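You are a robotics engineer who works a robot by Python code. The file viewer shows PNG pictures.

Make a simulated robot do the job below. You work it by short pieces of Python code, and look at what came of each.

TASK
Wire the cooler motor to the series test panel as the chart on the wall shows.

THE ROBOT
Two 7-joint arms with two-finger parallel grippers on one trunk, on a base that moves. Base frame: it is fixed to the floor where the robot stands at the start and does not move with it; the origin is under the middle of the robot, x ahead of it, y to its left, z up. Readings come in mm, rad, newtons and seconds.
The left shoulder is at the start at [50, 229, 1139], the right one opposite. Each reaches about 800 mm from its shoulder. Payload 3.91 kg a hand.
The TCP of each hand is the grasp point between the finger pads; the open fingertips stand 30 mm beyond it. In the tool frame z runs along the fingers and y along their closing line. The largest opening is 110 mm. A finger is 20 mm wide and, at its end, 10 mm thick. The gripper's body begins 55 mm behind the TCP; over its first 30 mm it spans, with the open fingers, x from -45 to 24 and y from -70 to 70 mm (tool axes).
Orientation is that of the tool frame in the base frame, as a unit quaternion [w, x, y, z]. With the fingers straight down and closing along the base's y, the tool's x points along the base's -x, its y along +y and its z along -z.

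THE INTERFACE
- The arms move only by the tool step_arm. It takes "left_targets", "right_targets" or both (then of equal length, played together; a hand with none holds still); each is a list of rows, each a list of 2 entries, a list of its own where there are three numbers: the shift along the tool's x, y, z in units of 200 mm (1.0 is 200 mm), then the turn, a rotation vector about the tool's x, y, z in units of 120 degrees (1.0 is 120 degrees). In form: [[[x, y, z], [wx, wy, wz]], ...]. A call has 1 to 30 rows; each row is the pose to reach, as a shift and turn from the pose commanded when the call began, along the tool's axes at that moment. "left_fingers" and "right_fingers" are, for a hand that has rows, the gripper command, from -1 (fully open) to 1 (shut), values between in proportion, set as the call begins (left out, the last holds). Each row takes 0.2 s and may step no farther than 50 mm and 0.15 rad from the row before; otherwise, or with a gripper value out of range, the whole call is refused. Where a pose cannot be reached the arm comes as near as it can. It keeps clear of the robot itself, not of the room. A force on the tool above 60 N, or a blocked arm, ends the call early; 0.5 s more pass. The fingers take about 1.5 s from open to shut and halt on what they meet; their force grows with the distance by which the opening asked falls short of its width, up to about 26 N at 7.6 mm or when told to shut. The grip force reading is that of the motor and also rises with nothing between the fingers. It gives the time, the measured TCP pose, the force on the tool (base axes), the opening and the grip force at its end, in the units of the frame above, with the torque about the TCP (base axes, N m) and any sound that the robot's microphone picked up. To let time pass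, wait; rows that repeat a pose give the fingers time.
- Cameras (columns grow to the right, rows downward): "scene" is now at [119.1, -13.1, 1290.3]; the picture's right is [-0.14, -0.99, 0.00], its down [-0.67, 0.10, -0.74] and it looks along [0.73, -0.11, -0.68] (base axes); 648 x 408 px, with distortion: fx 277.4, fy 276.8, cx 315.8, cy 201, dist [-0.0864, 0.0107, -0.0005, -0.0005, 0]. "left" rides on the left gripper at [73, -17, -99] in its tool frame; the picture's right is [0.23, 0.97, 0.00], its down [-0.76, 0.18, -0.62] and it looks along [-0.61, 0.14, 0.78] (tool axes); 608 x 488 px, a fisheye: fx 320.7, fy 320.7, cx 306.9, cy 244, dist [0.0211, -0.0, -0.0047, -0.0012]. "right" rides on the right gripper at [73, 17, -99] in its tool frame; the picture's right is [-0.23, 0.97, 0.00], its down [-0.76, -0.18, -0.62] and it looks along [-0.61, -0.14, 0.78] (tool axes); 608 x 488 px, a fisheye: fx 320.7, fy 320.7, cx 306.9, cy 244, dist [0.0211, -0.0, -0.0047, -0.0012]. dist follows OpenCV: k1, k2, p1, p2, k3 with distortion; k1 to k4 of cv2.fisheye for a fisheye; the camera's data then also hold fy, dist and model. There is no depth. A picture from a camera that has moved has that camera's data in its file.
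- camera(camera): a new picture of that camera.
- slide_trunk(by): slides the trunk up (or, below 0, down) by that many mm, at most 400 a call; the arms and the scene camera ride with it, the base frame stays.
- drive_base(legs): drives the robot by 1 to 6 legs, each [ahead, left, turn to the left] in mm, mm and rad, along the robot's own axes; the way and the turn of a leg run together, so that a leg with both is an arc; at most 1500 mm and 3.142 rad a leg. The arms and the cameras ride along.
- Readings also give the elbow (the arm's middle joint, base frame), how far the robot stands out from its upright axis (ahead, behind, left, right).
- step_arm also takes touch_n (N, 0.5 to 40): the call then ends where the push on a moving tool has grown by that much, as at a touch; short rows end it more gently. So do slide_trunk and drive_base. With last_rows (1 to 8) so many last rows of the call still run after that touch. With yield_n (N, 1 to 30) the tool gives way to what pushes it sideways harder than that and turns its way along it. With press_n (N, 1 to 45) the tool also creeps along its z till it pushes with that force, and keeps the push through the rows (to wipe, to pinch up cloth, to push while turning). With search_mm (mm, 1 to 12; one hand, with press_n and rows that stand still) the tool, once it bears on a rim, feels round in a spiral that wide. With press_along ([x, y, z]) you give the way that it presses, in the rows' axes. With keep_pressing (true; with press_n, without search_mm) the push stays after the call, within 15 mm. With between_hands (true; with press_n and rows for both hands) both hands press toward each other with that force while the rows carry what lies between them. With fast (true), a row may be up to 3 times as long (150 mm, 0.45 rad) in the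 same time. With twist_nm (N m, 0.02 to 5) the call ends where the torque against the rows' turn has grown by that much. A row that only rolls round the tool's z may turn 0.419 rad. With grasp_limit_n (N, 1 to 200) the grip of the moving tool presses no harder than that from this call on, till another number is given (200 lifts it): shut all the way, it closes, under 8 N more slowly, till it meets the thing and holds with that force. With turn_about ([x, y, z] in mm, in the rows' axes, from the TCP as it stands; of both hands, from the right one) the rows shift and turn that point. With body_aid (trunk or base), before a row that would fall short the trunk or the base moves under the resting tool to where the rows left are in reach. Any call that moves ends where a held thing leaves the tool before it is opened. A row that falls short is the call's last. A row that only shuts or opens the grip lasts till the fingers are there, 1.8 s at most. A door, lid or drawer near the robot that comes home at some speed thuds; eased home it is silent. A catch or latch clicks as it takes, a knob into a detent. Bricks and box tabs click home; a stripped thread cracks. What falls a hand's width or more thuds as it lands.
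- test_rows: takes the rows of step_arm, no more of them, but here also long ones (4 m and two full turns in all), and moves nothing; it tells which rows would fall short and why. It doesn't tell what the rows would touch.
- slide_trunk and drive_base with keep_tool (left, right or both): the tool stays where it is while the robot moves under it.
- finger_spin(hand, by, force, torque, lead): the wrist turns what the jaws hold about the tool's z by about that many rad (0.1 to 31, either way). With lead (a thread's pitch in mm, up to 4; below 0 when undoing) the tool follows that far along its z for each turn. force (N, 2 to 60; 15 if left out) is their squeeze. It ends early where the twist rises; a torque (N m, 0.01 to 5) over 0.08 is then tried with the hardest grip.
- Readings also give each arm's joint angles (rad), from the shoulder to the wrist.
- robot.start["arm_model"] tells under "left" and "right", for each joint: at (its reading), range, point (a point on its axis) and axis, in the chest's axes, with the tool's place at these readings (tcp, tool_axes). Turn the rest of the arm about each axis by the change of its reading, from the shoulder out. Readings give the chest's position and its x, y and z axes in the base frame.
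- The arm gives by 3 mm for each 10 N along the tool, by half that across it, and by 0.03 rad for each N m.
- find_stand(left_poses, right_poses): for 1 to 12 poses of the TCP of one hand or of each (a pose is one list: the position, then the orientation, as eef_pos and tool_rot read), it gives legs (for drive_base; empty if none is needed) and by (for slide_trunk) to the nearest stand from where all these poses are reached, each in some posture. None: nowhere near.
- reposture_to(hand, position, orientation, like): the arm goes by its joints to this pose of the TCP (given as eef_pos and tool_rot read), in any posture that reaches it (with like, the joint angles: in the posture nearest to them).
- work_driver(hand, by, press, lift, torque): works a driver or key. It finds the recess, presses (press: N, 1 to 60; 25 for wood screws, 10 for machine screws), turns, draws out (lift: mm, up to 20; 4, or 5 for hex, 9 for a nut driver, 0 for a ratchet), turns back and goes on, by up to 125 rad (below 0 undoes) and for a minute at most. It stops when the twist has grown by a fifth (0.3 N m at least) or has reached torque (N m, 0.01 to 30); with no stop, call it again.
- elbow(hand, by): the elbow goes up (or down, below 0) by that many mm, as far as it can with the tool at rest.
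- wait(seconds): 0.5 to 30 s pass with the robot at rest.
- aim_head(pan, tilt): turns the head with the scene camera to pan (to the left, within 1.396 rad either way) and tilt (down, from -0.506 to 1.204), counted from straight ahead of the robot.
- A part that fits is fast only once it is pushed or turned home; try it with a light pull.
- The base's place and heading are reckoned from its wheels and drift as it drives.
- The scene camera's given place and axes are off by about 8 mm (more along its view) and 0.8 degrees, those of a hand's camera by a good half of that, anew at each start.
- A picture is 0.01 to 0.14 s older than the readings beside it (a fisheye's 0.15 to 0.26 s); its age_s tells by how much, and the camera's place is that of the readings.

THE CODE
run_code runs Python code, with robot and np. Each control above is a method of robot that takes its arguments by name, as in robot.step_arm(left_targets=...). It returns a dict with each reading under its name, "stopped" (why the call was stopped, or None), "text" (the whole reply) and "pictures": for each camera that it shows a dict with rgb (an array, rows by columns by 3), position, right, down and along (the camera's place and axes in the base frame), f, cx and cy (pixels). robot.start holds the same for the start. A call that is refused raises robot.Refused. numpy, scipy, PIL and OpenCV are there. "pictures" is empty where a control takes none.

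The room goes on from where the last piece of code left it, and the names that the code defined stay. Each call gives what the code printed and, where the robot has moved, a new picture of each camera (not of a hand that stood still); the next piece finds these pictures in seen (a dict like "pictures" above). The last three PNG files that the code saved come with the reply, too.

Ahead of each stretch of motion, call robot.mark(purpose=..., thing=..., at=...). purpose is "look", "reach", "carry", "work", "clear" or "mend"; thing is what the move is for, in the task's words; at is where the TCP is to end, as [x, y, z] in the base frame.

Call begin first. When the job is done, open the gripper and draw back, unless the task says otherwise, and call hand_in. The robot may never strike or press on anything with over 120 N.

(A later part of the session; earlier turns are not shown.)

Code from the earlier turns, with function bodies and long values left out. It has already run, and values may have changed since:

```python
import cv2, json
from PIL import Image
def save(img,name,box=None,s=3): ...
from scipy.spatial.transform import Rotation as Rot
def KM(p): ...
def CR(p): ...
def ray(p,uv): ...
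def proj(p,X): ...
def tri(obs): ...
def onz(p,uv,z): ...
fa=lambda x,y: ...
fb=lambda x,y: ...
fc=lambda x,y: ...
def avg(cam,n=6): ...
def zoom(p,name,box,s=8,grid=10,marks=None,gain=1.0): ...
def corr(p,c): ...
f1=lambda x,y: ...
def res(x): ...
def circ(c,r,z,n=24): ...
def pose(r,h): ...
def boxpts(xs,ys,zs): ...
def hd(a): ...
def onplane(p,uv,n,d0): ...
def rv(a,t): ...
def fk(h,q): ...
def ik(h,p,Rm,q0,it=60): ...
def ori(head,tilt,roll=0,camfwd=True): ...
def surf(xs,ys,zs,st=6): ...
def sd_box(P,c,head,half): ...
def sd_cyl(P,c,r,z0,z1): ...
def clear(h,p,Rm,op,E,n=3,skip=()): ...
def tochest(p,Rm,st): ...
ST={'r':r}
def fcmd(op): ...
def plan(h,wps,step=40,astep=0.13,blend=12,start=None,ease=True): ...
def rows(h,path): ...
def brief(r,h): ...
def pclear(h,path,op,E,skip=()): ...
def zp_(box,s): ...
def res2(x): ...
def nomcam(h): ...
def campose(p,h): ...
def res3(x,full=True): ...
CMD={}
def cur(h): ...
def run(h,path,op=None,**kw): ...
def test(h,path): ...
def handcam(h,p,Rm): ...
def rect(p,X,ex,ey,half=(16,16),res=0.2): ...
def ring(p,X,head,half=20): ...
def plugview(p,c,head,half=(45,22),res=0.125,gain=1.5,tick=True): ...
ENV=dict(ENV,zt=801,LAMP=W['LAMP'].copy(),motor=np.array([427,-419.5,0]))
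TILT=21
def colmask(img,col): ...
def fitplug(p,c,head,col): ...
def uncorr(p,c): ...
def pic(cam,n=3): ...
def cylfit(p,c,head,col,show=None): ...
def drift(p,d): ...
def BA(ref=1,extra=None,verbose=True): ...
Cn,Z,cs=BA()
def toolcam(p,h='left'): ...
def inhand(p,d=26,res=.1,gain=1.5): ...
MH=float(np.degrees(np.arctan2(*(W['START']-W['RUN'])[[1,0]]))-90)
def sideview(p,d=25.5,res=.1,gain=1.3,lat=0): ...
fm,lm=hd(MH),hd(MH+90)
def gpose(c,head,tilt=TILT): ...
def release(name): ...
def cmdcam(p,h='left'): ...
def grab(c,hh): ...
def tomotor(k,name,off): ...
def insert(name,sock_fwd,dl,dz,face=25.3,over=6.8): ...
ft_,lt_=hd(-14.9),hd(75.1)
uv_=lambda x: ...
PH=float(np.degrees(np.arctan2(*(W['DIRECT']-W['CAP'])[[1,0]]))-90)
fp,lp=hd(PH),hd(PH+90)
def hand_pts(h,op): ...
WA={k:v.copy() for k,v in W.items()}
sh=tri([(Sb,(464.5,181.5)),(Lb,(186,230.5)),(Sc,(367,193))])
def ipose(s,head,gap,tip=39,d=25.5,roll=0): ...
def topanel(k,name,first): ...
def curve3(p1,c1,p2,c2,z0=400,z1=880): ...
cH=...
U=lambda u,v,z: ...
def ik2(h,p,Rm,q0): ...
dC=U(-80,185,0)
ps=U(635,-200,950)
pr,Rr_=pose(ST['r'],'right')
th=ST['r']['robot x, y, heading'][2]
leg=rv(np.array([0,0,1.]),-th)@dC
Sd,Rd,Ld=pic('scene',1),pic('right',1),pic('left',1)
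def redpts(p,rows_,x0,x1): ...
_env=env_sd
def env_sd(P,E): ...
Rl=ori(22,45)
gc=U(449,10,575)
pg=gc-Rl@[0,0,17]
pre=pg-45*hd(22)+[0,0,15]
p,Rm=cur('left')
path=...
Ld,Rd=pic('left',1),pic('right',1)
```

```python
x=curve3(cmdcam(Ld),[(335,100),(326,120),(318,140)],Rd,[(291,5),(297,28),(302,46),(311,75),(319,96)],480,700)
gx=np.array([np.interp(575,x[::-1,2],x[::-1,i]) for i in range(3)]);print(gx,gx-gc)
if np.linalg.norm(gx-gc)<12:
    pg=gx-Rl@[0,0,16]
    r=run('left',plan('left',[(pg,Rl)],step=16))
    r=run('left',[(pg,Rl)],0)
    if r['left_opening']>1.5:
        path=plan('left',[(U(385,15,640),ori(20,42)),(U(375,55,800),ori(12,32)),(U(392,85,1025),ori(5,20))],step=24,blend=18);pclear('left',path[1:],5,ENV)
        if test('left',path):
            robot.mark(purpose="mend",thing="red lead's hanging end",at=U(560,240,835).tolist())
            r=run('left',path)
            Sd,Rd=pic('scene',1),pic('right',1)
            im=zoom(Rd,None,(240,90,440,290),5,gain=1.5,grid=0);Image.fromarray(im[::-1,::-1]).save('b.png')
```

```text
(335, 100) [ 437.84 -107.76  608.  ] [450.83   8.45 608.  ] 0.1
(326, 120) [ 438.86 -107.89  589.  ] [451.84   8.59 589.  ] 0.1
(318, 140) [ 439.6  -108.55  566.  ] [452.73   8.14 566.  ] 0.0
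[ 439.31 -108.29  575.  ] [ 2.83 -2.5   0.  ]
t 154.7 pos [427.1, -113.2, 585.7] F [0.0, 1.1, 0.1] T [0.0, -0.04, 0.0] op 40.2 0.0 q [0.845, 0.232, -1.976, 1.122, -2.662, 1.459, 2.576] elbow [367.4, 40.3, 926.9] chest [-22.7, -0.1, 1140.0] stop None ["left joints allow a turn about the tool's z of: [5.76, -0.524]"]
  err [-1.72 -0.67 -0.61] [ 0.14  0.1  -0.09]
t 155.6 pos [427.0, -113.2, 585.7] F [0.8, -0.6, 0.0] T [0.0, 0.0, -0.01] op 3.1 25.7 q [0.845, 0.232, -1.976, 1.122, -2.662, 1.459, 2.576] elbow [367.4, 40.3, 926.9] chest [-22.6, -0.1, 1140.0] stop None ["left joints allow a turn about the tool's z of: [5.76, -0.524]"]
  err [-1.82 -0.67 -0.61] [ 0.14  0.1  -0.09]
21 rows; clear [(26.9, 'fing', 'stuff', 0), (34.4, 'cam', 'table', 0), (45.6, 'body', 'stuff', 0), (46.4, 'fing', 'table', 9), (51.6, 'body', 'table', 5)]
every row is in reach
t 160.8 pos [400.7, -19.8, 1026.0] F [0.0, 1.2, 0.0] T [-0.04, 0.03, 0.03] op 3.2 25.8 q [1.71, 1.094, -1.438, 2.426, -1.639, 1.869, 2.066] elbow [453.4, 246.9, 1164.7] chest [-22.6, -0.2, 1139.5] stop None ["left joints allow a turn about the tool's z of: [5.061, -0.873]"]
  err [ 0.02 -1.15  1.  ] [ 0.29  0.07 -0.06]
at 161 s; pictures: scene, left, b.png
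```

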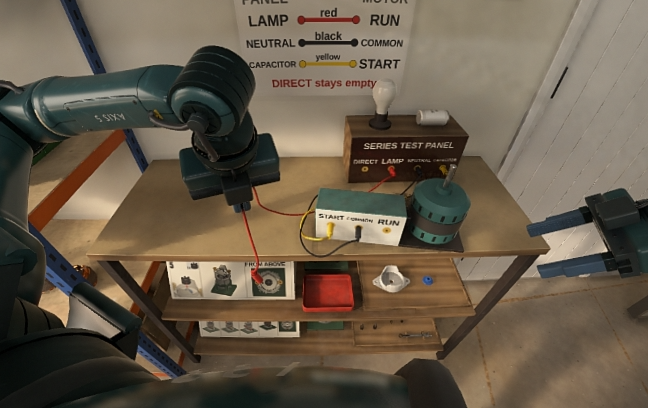

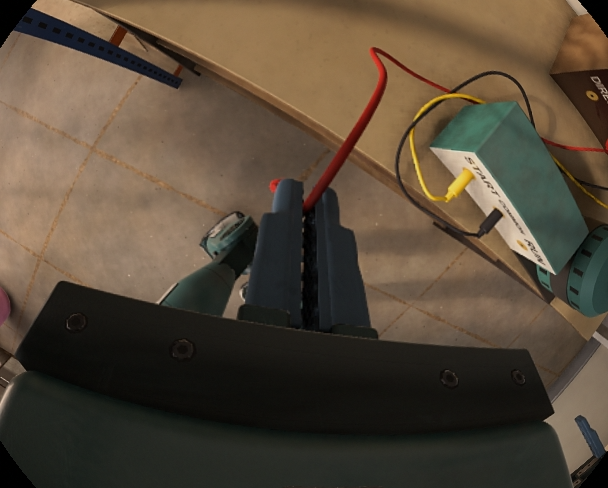

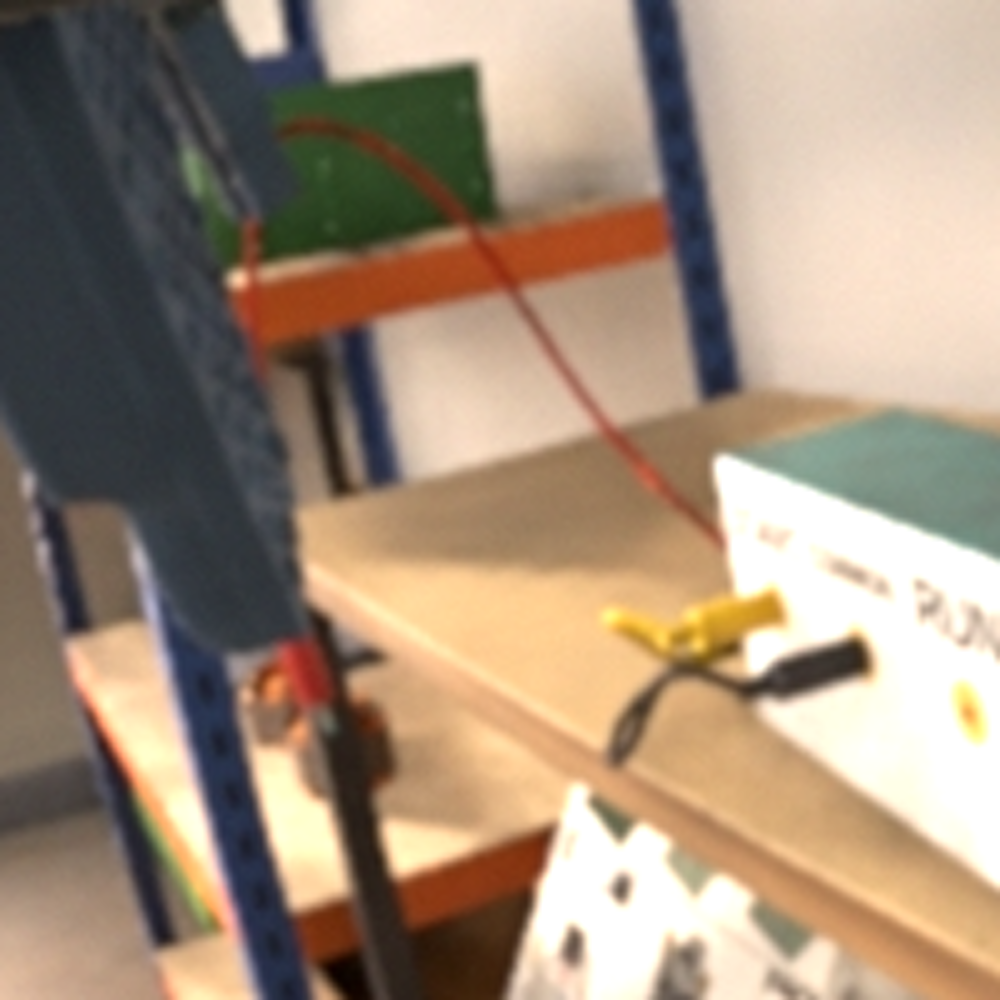

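```python
Sd,Rd=pic('scene',1),pic('right',1)
x=onplane(Rd,(375,143),lt_,80);print(uv_(x))
up=max(0,818-x[2])
path=plan('left',[(U(440,90,1025+up),ori(8,20)),(U(540,100,1025+up),ori(20,20)),(U(562,140,935),ori(28,20)),(U(600,232,840),ori(35,20))],step=15,blend=14);pclear('left',path,5,ENV)
if up<40 and test('left',path):
    r=run('left',path)
    Sd=pic('scene',1);zoom(Sd,'a.png',(170,140,400,290),6,gain=1.3)
```

```text
[377.78  80.   807.17]
29 rows; clear [(9.4, 'fing', 'table', 28), (77.3, 'body', 'table', 28), (135.3, 'body', 'box', 18), (136.1, 'wrist', 'table', 28), (153.0, 'cam', 'table', 28)]
every row is in reach
t 168.0 pos [639.4, 68.6, 840.6] F [-0.6, 0.4, 0.4] T [-0.01, 0.04, 0.03] op 3.2 26.0 q [1.347, 1.196, -1.667, 1.588, -2.012, 1.34, 1.805] elbow [440.0, 278.6, 1109.0] chest [-22.9, -0.2, 1141.4] stop None ["left joints allow a turn about the tool's z of: [4.887, -1.222]"]
  err [-0.08 -1.32  0.6 ] [ 0.16  0.38 -0.31]
at 168 s; pictures: scene, left, a.png
```

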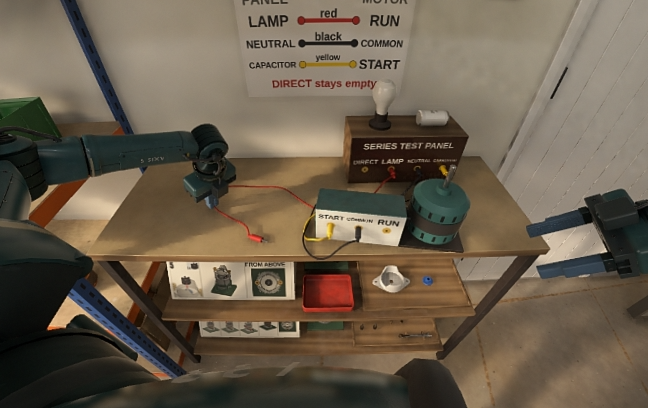

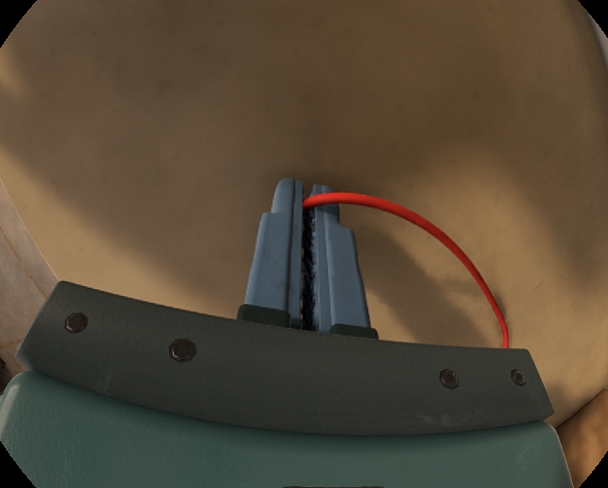

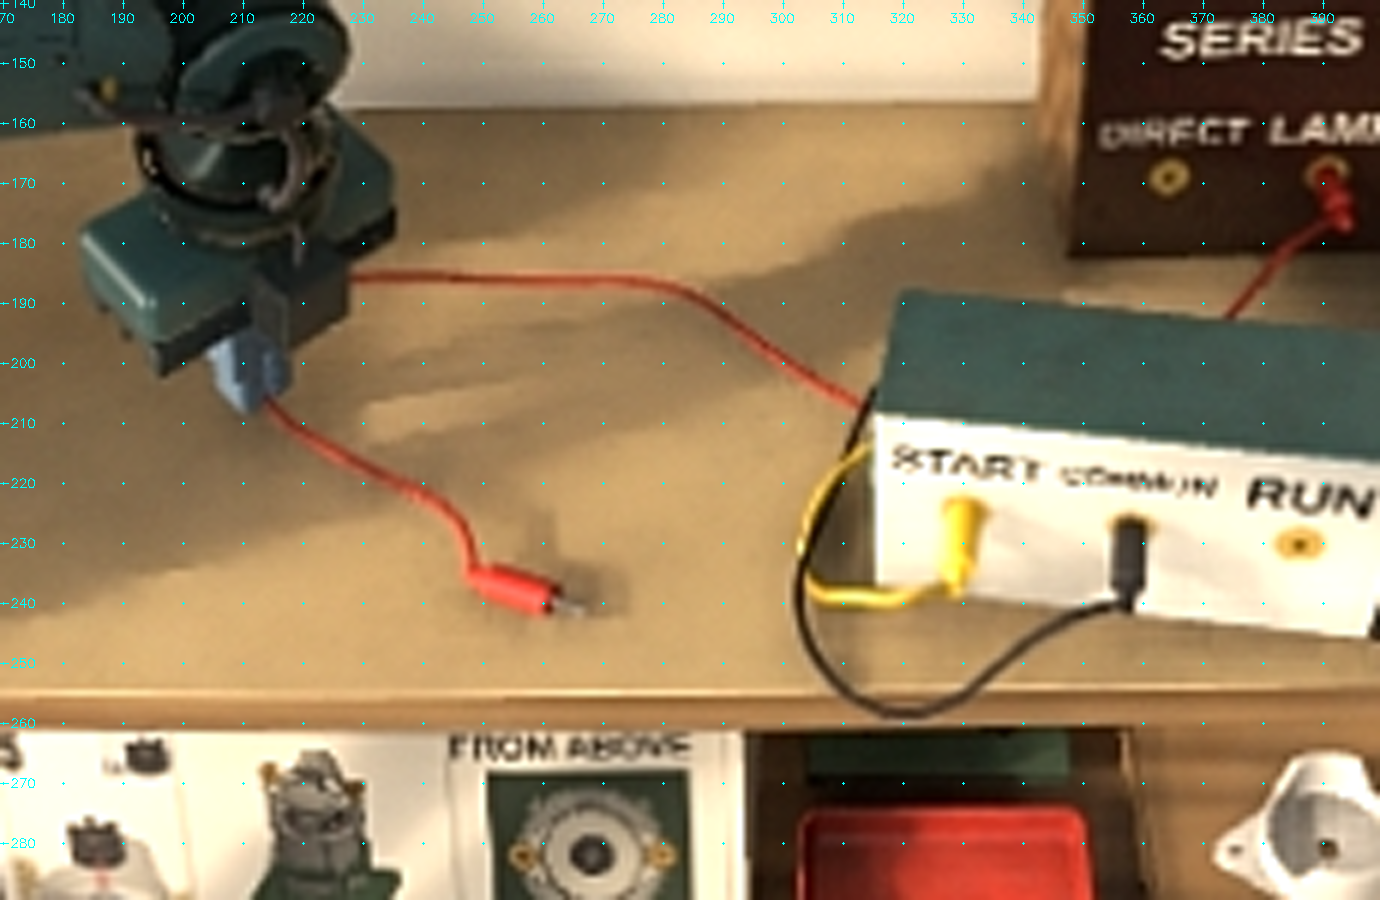

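```python
path=plan('left',[(U(645,232,835),ori(10,20))],step=12,astep=.1)
r=run('left',path)
r=run('left',[path[-1]],30)
Sd=pic('scene',1);zoom(Sd,'a.png',(170,140,400,290),6,gain=1.3)
```

```text
t 169.5 pos [682.5, 56.1, 836.1] F [0.3, 0.8, 1.6] T [0.05, 0.03, 0.01] op 3.2 25.4 q [1.333, 1.171, -1.651, 1.445, -1.974, 1.145, 1.279] elbow [443.4, 272.0, 1106.4] chest [-23.1, -0.2, 1141.4] stop None ["left joints allow a turn about the tool's z of: [4.363, -1.745]"]
  err [-0.47 -2.25  1.1 ] [ 0.21  0.24 -0.05]
t 170.2 pos [682.0, 57.2, 834.7] F [-0.3, -1.0, -0.4] T [0.02, 0.02, 0.02] op 30.2 0.1 q [1.332, 1.171, -1.651, 1.445, -1.976, 1.143, 1.281] elbow [443.8, 272.4, 1105.6] chest [-22.8, -0.2, 1141.4] stop None ["left joints allow a turn about the tool's z of: [4.363, -1.745]"]
  err [-0.97 -1.15 -0.3 ] [ 0.23  0.24 -0.16]
at 170 s; pictures: scene, left, a.png
```

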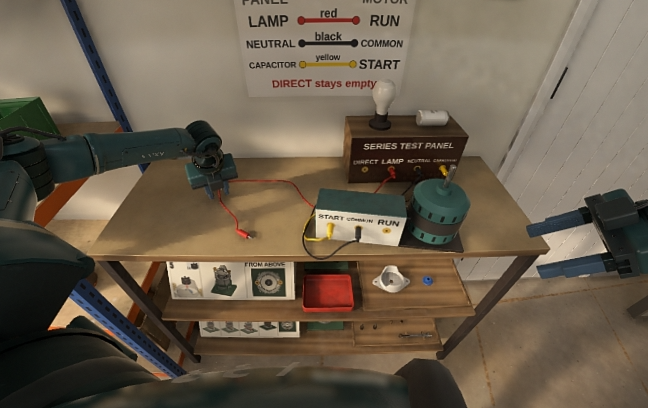

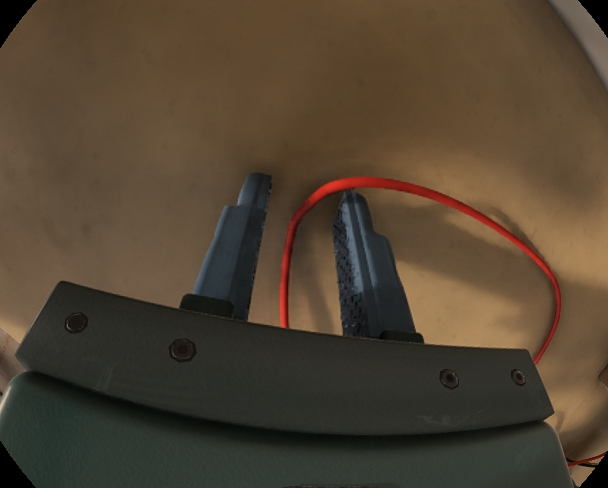

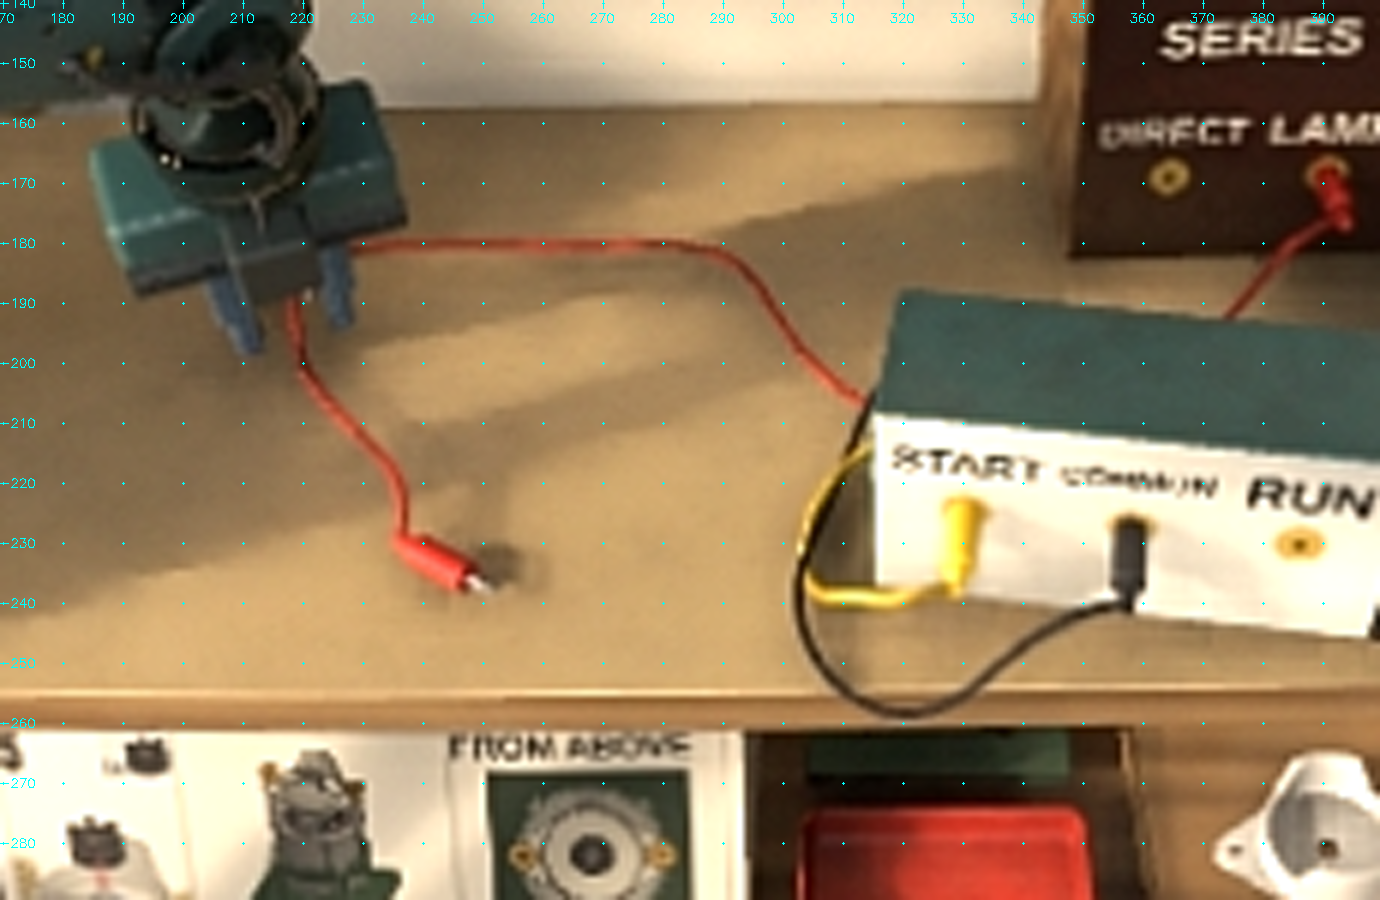

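```python
c,hh=cylfit(Sd,onz(Sd,(243,233.3),805.5),-140,'red');print(c,hh,uv_(c))
pg,Rg=gpose(c,hh);pre=pg-40*Rg[:,2];p,Rm=cur('left')
path=plan('left',[(p-65*Rm[:,2],Rm),((p+pre)/2+[0,0,55],ori((10+hh)/2,15)),(pre,Rg)],step=30,astep=.14,blend=8)
if test('left',path):
    robot.mark(purpose="reach",thing="red lead's free plug",at=pg.tolist())
    r=run('left',path)
    L1=pic('left',1);c,hh=cylfit(cmdcam(L1),c,hh,'red');print(c,hh)
    Image.fromarray(plugview(cmdcam(L1),c,hh,res=.1)).save('a.png')
```

```text
[532.02   5.56 805.5 ] -137.83648205853945 [512.7  142.17 805.5 ]
every row is in reach
t 175.3 pos [550.1, 21.5, 868.0] F [-0.9, 0.3, -0.8] T [0.01, -0.04, -0.01] op 30.2 0.0 q [1.33, 1.29, -1.566, 1.595, -1.269, 1.3, -1.494] elbow [429.6, 304.0, 1115.1] chest [-23.2, 0.8, 1139.2] stop None ["left joints allow a turn about the tool's z of: [1.396, -4.538]"]
  err [-1.06 -1.4  -0.94] [-0.01 -0.14 -0.08]
[530.75   6.37 805.5 ] -137.2664742259051
at 175 s; pictures: scene, left, a.png
```

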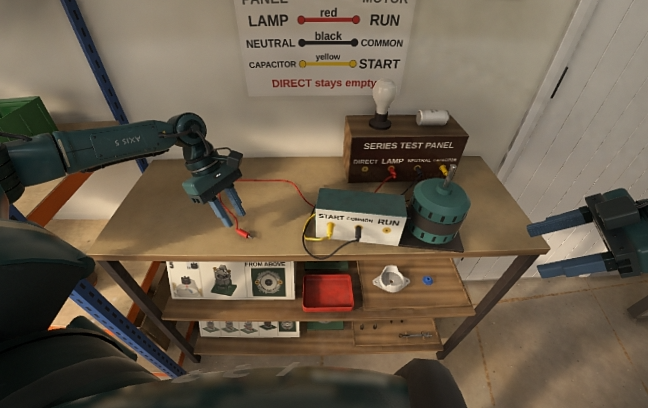

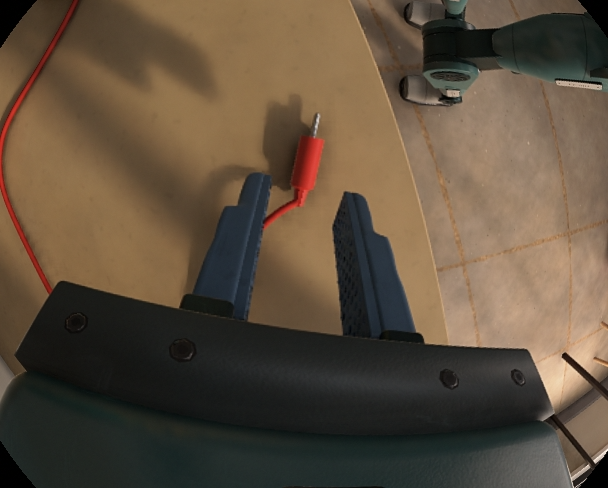

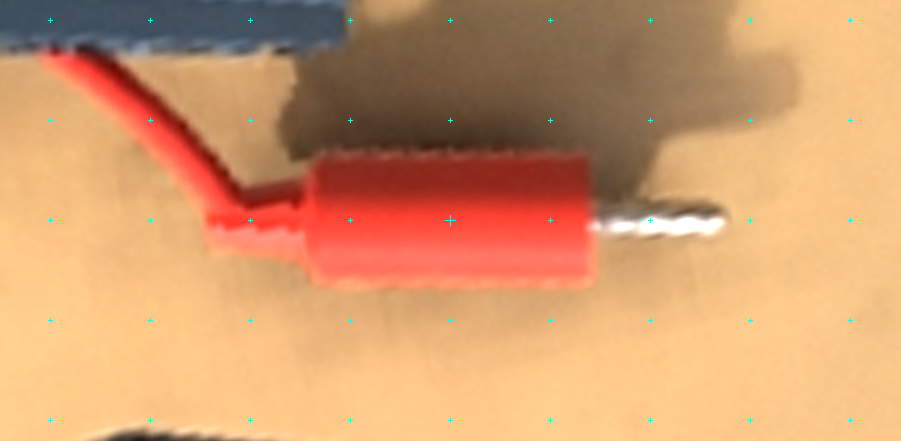

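```python
Lg=grab(c+.3*hd(hh),hh)
if 10.5<ST['r']['left_opening']<12.5:
    pi_,Ri=ipose(WA['RUN']-.3*lm+.8*fm,MH,10);p,Rm=cur('left');s=ipose(WA['START'],MH,10)[0]
    path=plan('left',[(p+[0,0,45],Rm),(s+60*lm-8*fm+[0,0,42],ori(MH-12,TILT)),(pi_+28*lm-10*fm+[0,0,34],Ri),(pi_,Ri)],step=30,astep=.14,blend=10);pclear('left',path[1:],13,ENV)
    if test('left',path):
        robot.mark(purpose="carry",thing="red lead's plug to RUN",at=(pi_+23.5*fm).tolist());r=run('left',path)
        L4,R4=pic('left',2),pic('right',4)
        Image.fromarray(np.vstack([inhand(Lg),inhand(L4,gain=1.1),sideview(R4,gain=1.2)])).save('a.png')
```

```text
t 176.5 pos [539.0, 12.2, 831.5] F [0.0, 0.8, 1.1] T [0.0, -0.03, -0.02] op 30.2 0.1 q [1.293, 1.253, -1.639, 1.59, -1.276, 1.19, -1.484] elbow [431.0, 294.1, 1105.0] chest [-21.6, 0.9, 1140.8] stop None ["left joints allow a turn about the tool's z of: [1.396, -4.538]"]
  err [ 0.02 -1.77 -0.1 ] [ 0.2   0.47 -0.23]
t 177.3 pos [538.5, 12.5, 832.4] F [-0.1, 0.4, 0.4] T [0.0, 0.0, -0.01] op 11.4 25.9 q [1.293, 1.255, -1.639, 1.595, -1.278, 1.19, -1.48] elbow [431.5, 293.7, 1107.7] chest [-21.6, 0.9, 1140.8] stop None ["left joints allow a turn about the tool's z of: [1.396, -4.538]"]
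  err [-0.48 -1.47  0.8 ] [ 0.2   0.47 -0.23]
22 rows; clear [(22.6, 'fing', 'mplugs', 19), (30.8, 'fing', 'box', 21), (35.1, 'fing', 'table', 0), (64.8, 'body', 'box', 21), (67.6, 'body', 'motor', 21)]
every row is in reach
t 182.4 pos [368.5, -277.3, 874.3] F [0.2, 0.3, -0.7] T [-0.04, 0.02, -0.02] op 11.3 26.4 q [1.381, 0.33, -1.623, 1.717, -2.126, 1.531, 1.698] elbow [440.7, 18.8, 1084.2] chest [-22.4, 0.4, 1139.8] stop None ["left joints allow a turn about the tool's z of: [4.887, -1.745]"]
  err [-2.72 -1.71 -0.71] [ 0.19  0.34 -0.23]
at 182 s; pictures: scene, left, a.png
```

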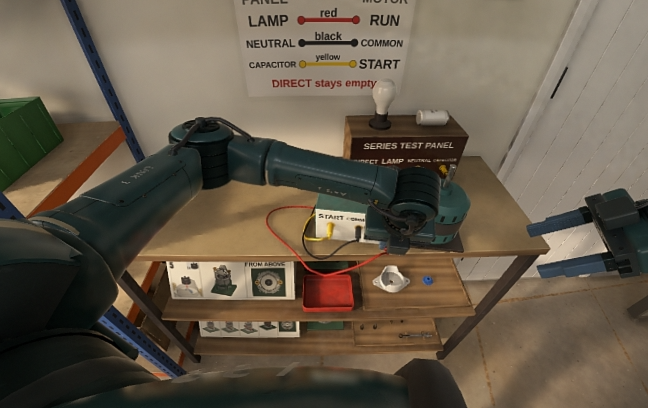

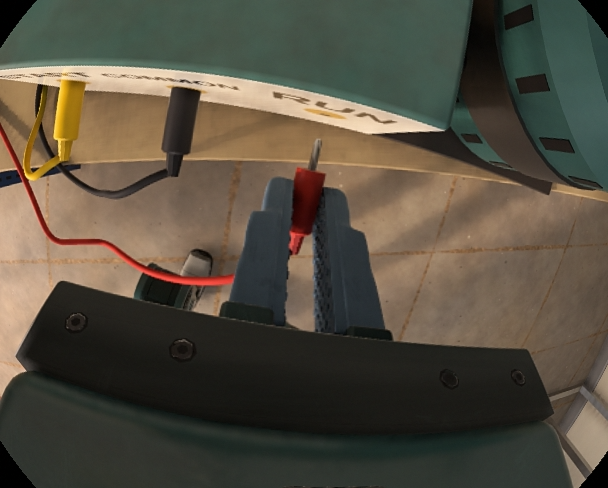

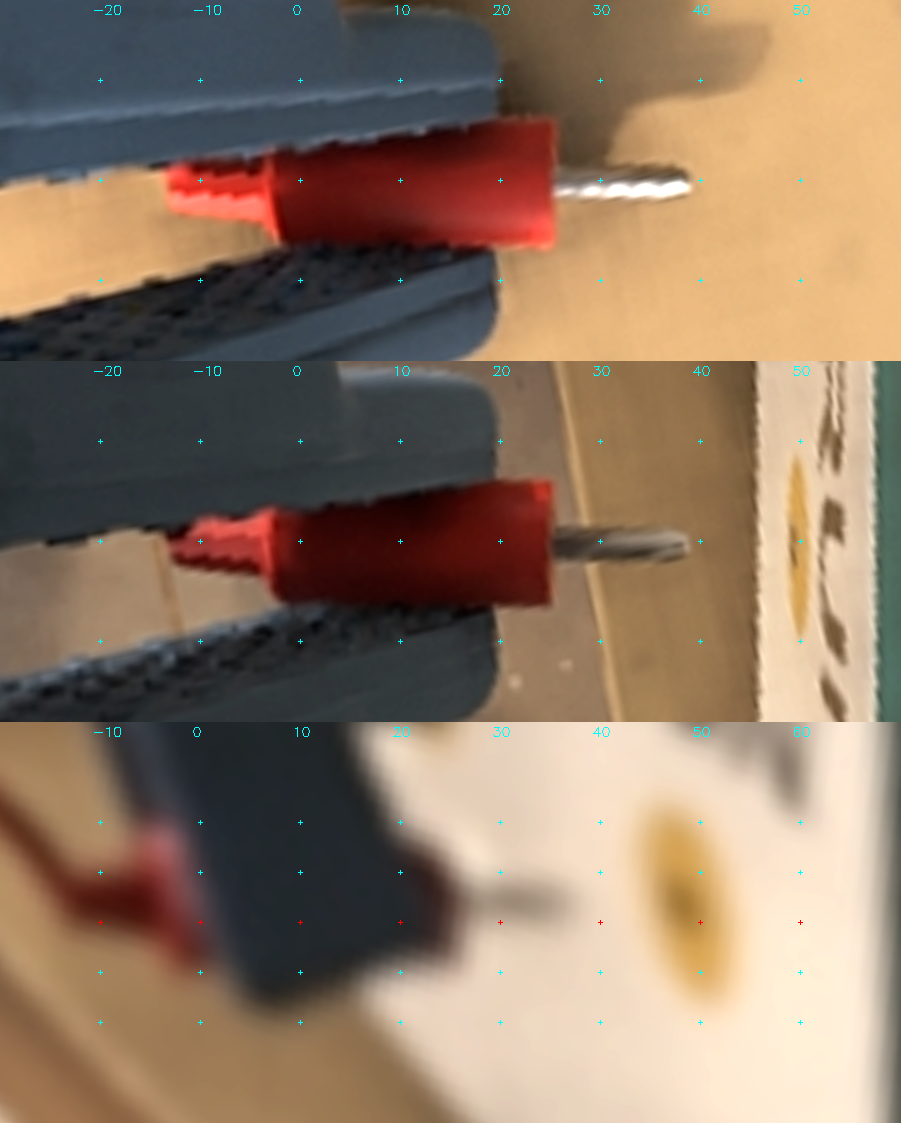

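```python
ok=insert("red lead's plug into RUN",49.7,.2,-.2,face=25.3,over=7.8);print(ok)
L7=pic('left',1);Image.fromarray(inhand(L7)).save('a.png')
```

```text
t 184.9 pos [393.7, -286.2, 876.5] F [-10.3, 7.2, 1.3] T [0.09, 0.17, 0.12] op 11.3 25.9 q [1.386, 0.33, -1.609, 1.625, -2.101, 1.494, 1.609] elbow [440.5, 16.6, 1084.7] chest [-23.1, 0.8, 1139.9] stop None ["left joints allow a turn about the tool's z of: [4.712, -1.92]", 'heard: snap']
  err [-5.78  1.64  1.69] [ 0.53  0.87 -0.19]
axial -12.330562095161696 lat 2.4263632080464865 went 24.848878757599326 home 23.000000000000004
t 185.8 pos [393.3, -286.0, 876.1] F [1.5, -0.5, 2.9] T [-0.03, -0.02, 0.0] op 11.3 26.0 q [1.386, 0.332, -1.613, 1.639, -2.119, 1.497, 1.627] elbow [441.2, 16.0, 1083.5] chest [-22.0, 0.2, 1141.5] stop None ["left joints allow a turn about the tool's z of: [4.712, -1.92]"]
  err [ 0.69 -1.19  1.29] [ 0.19 -0.01  0.02]
pull 1.5741541191559107 lat 0.14845473769630863 went 24.402177414727845
True
at 186 s; pictures: scene, left, a.png
```

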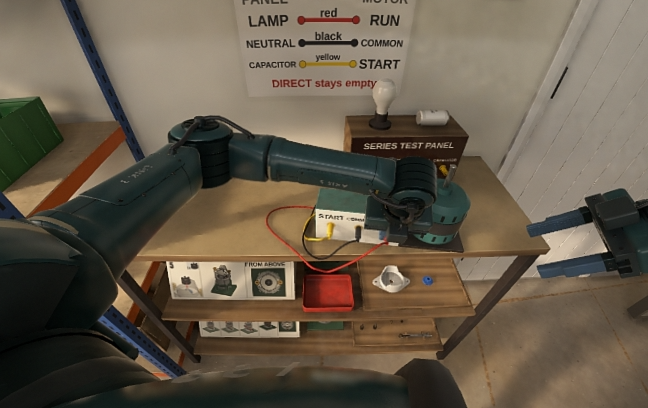

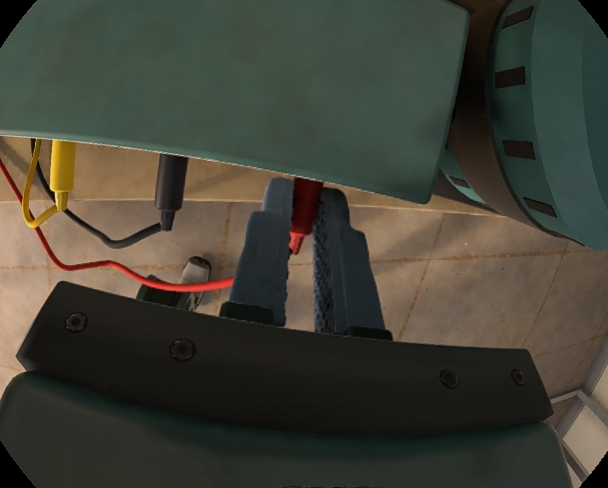

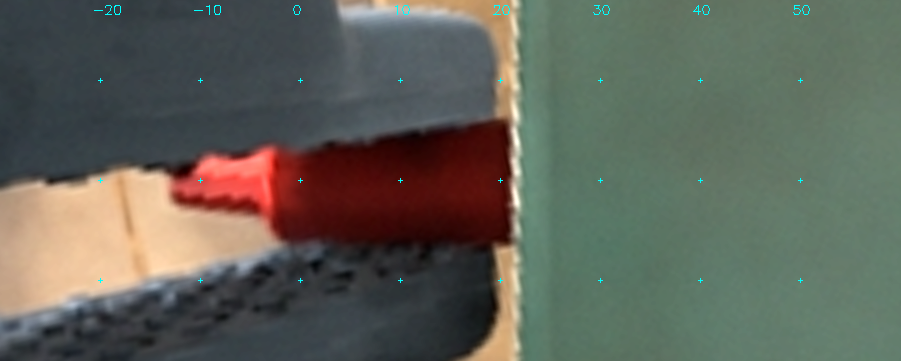

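```python
p,Rm=cur('left');pe=U(420,-20,1040)
path=plan('left',[(p-60*Rm[:,2],Rm),(pe,ori(-35,24))],step=34,blend=12)
if test('left',path):
    robot.mark(purpose="clear",thing="red lead's plug in RUN",at=pe.tolist())
    run('left',[(p+.8*fm+[0,0,.5],Rm)],30)
    r=run('left',path)
    Se,Le,Re_=pic('scene',3),pic('left',3),pic('right',3)
    zoom(Se,'a.png',(250,70,490,320),5,gain=1.3,grid=0)
    zoom(Le,'b.png',(220,0,608,280),4,gain=1.5,grid=0)
    u=ring(Se,WA['DIRECT'],PH,18)[0];print('panel moved',np.linalg.norm((onz(Se,u,850.1)-Z['DIRECT_0'])[:2]),np.linalg.norm((WA['LAMP']-Z['LAMP_0'])[:2]))
    print('motor moved',np.linalg.norm((sh[0]-Z['shaft1_0'])[:2]))
```

```text
every row is in reach
t 186.6 pos [392.6, -285.9, 874.7] F [0.4, -0.4, 0.0] T [0.01, -0.04, 0.01] op 30.6 0.1 q [1.384, 0.332, -1.614, 1.642, -2.121, 1.497, 1.63] elbow [441.2, 16.0, 1083.5] chest [-22.2, 0.3, 1141.5] stop None ["left joints allow a turn about the tool's z of: [4.712, -1.92]"]
  err [-0.74 -0.77 -0.61] [ 0.1   0.01 -0.11]
t 189.0 pos [400.8, -129.0, 1041.9] F [0.0, 0.6, 0.3] T [0.02, 0.01, 0.0] op 30.6 0.1 q [1.642, 0.876, -1.361, 2.258, -1.782, 1.693, 1.424] elbow [470.7, 177.8, 1159.0] chest [-22.1, 0.2, 1141.3] stop None ["left joints allow a turn about the tool's z of: [4.363, -1.571]"]
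  err [ 0.06 -1.68  1.9 ] [-0.04  0.26 -0.28]
panel moved 44.343197719744715 42.66281940626236
motor moved 40.73036521411743
at 189 s; pictures: scene, left, a.png, b.png
```

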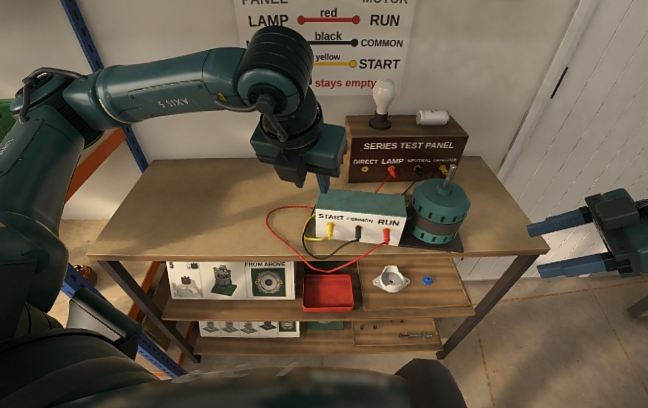

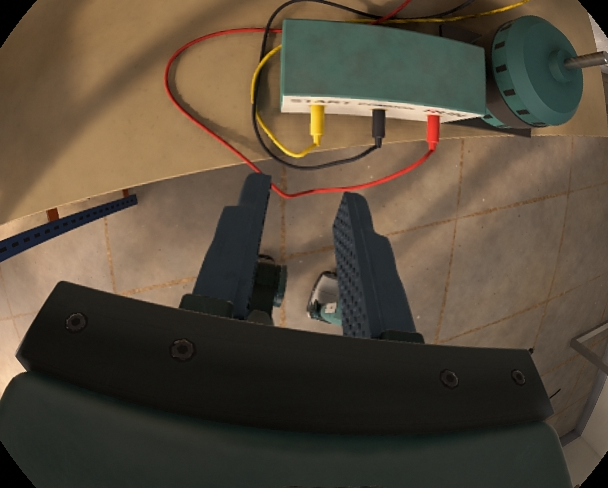

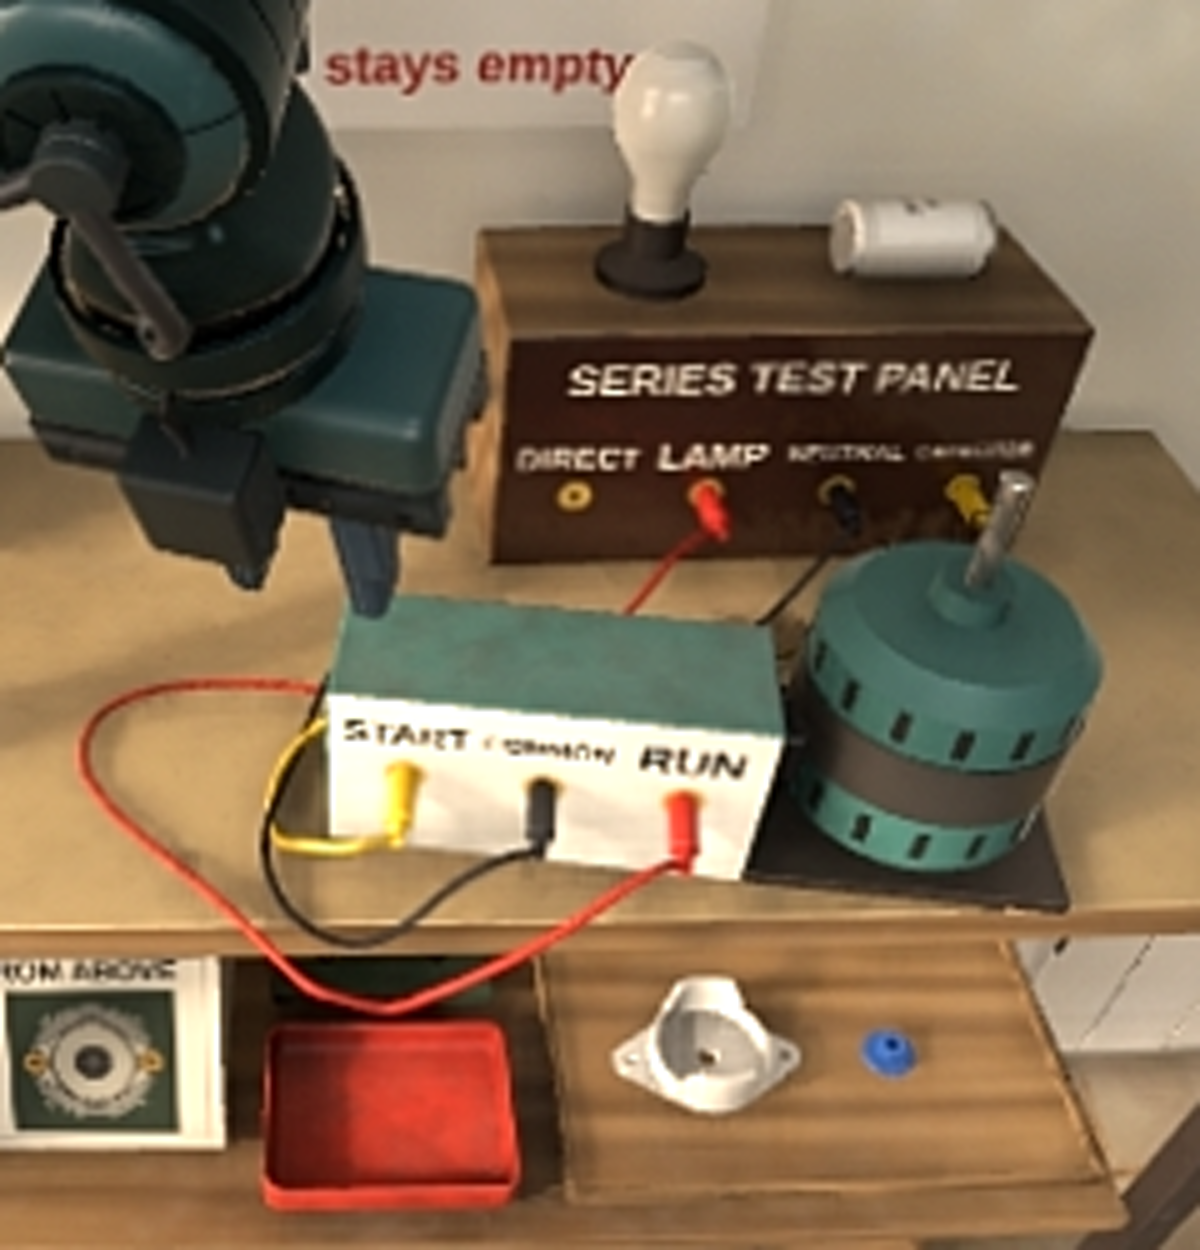

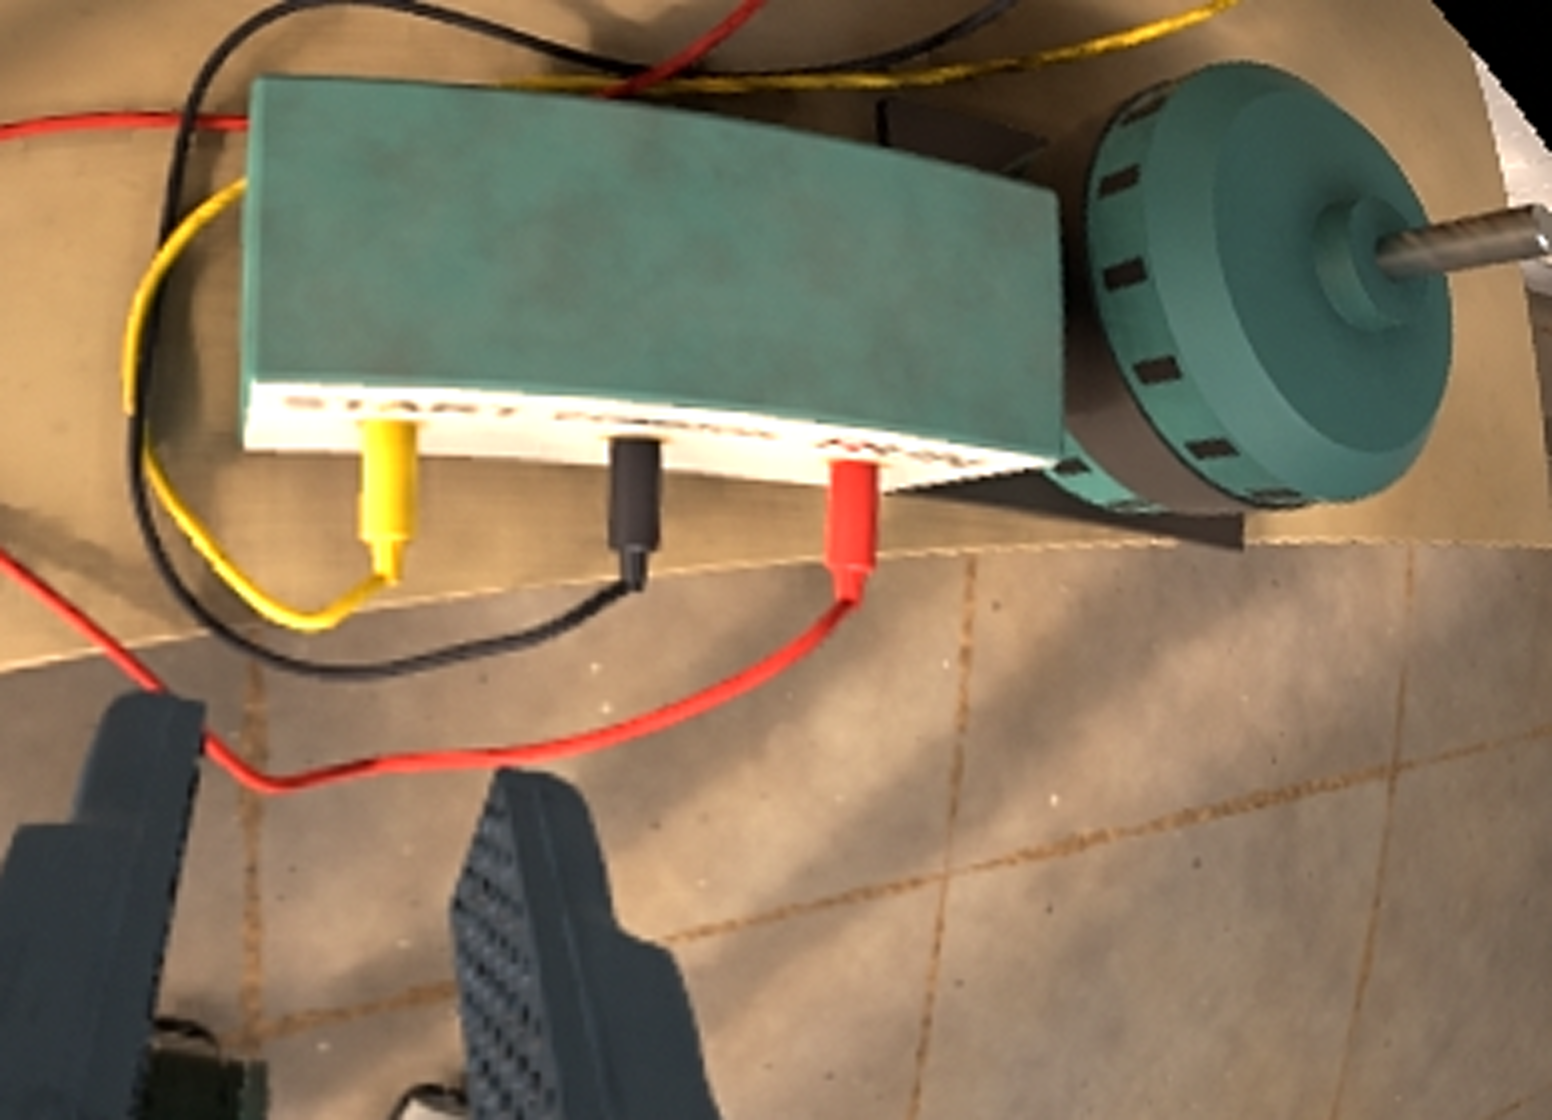

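```python
r=run('left',[cur('left')],110)
Se=pic('scene',4)
zoom(Se,'a.png',(350,150,470,200),12,gain=1.6,grid=0,marks=proj(Se,[WA[k]-d*fp for k in ('DIRECT','LAMP','NEUTRAL','CAP') for d in (0,38)]))
```

```text
t 190.3 pos [400.7, -129.0, 1041.8] F [0.0, -0.2, 0.7] T [0.0, 0.0, 0.0] op 110.2 0.1 q [1.642, 0.874, -1.361, 2.258, -1.782, 1.693, 1.424] elbow [470.7, 177.8, 1159.0] chest [-22.1, 0.3, 1141.3] stop None ["left joints allow a turn about the tool's z of: [4.363, -1.571]"]
  err [-0.04 -1.68  1.8 ] [-0.04  0.26 -0.28]
at 190 s; pictures: scene, left, a.png
```

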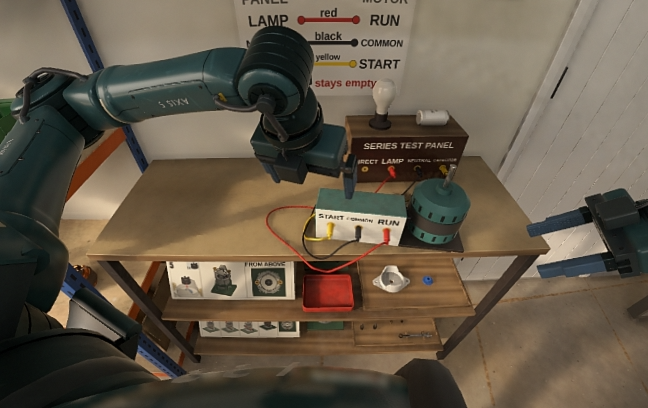

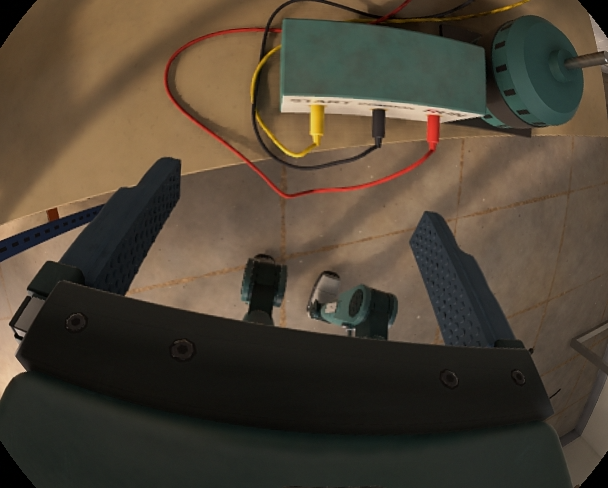

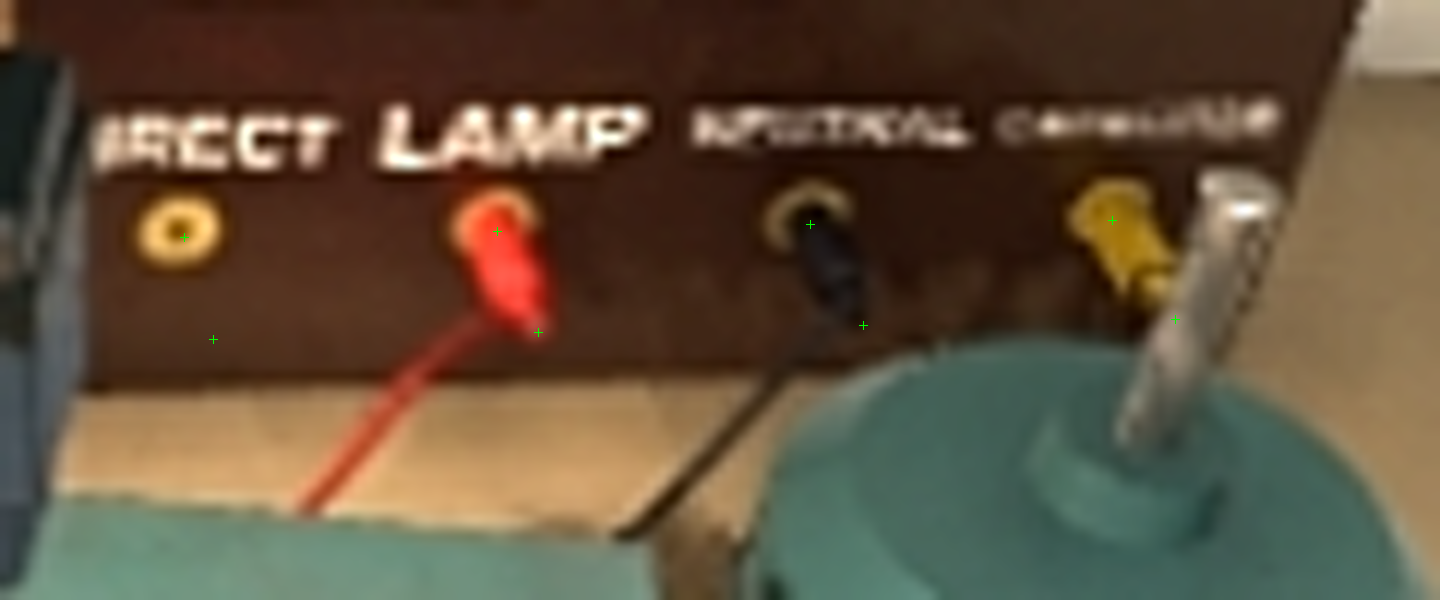

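Request:
hand_in()

```text
Handed in.
```

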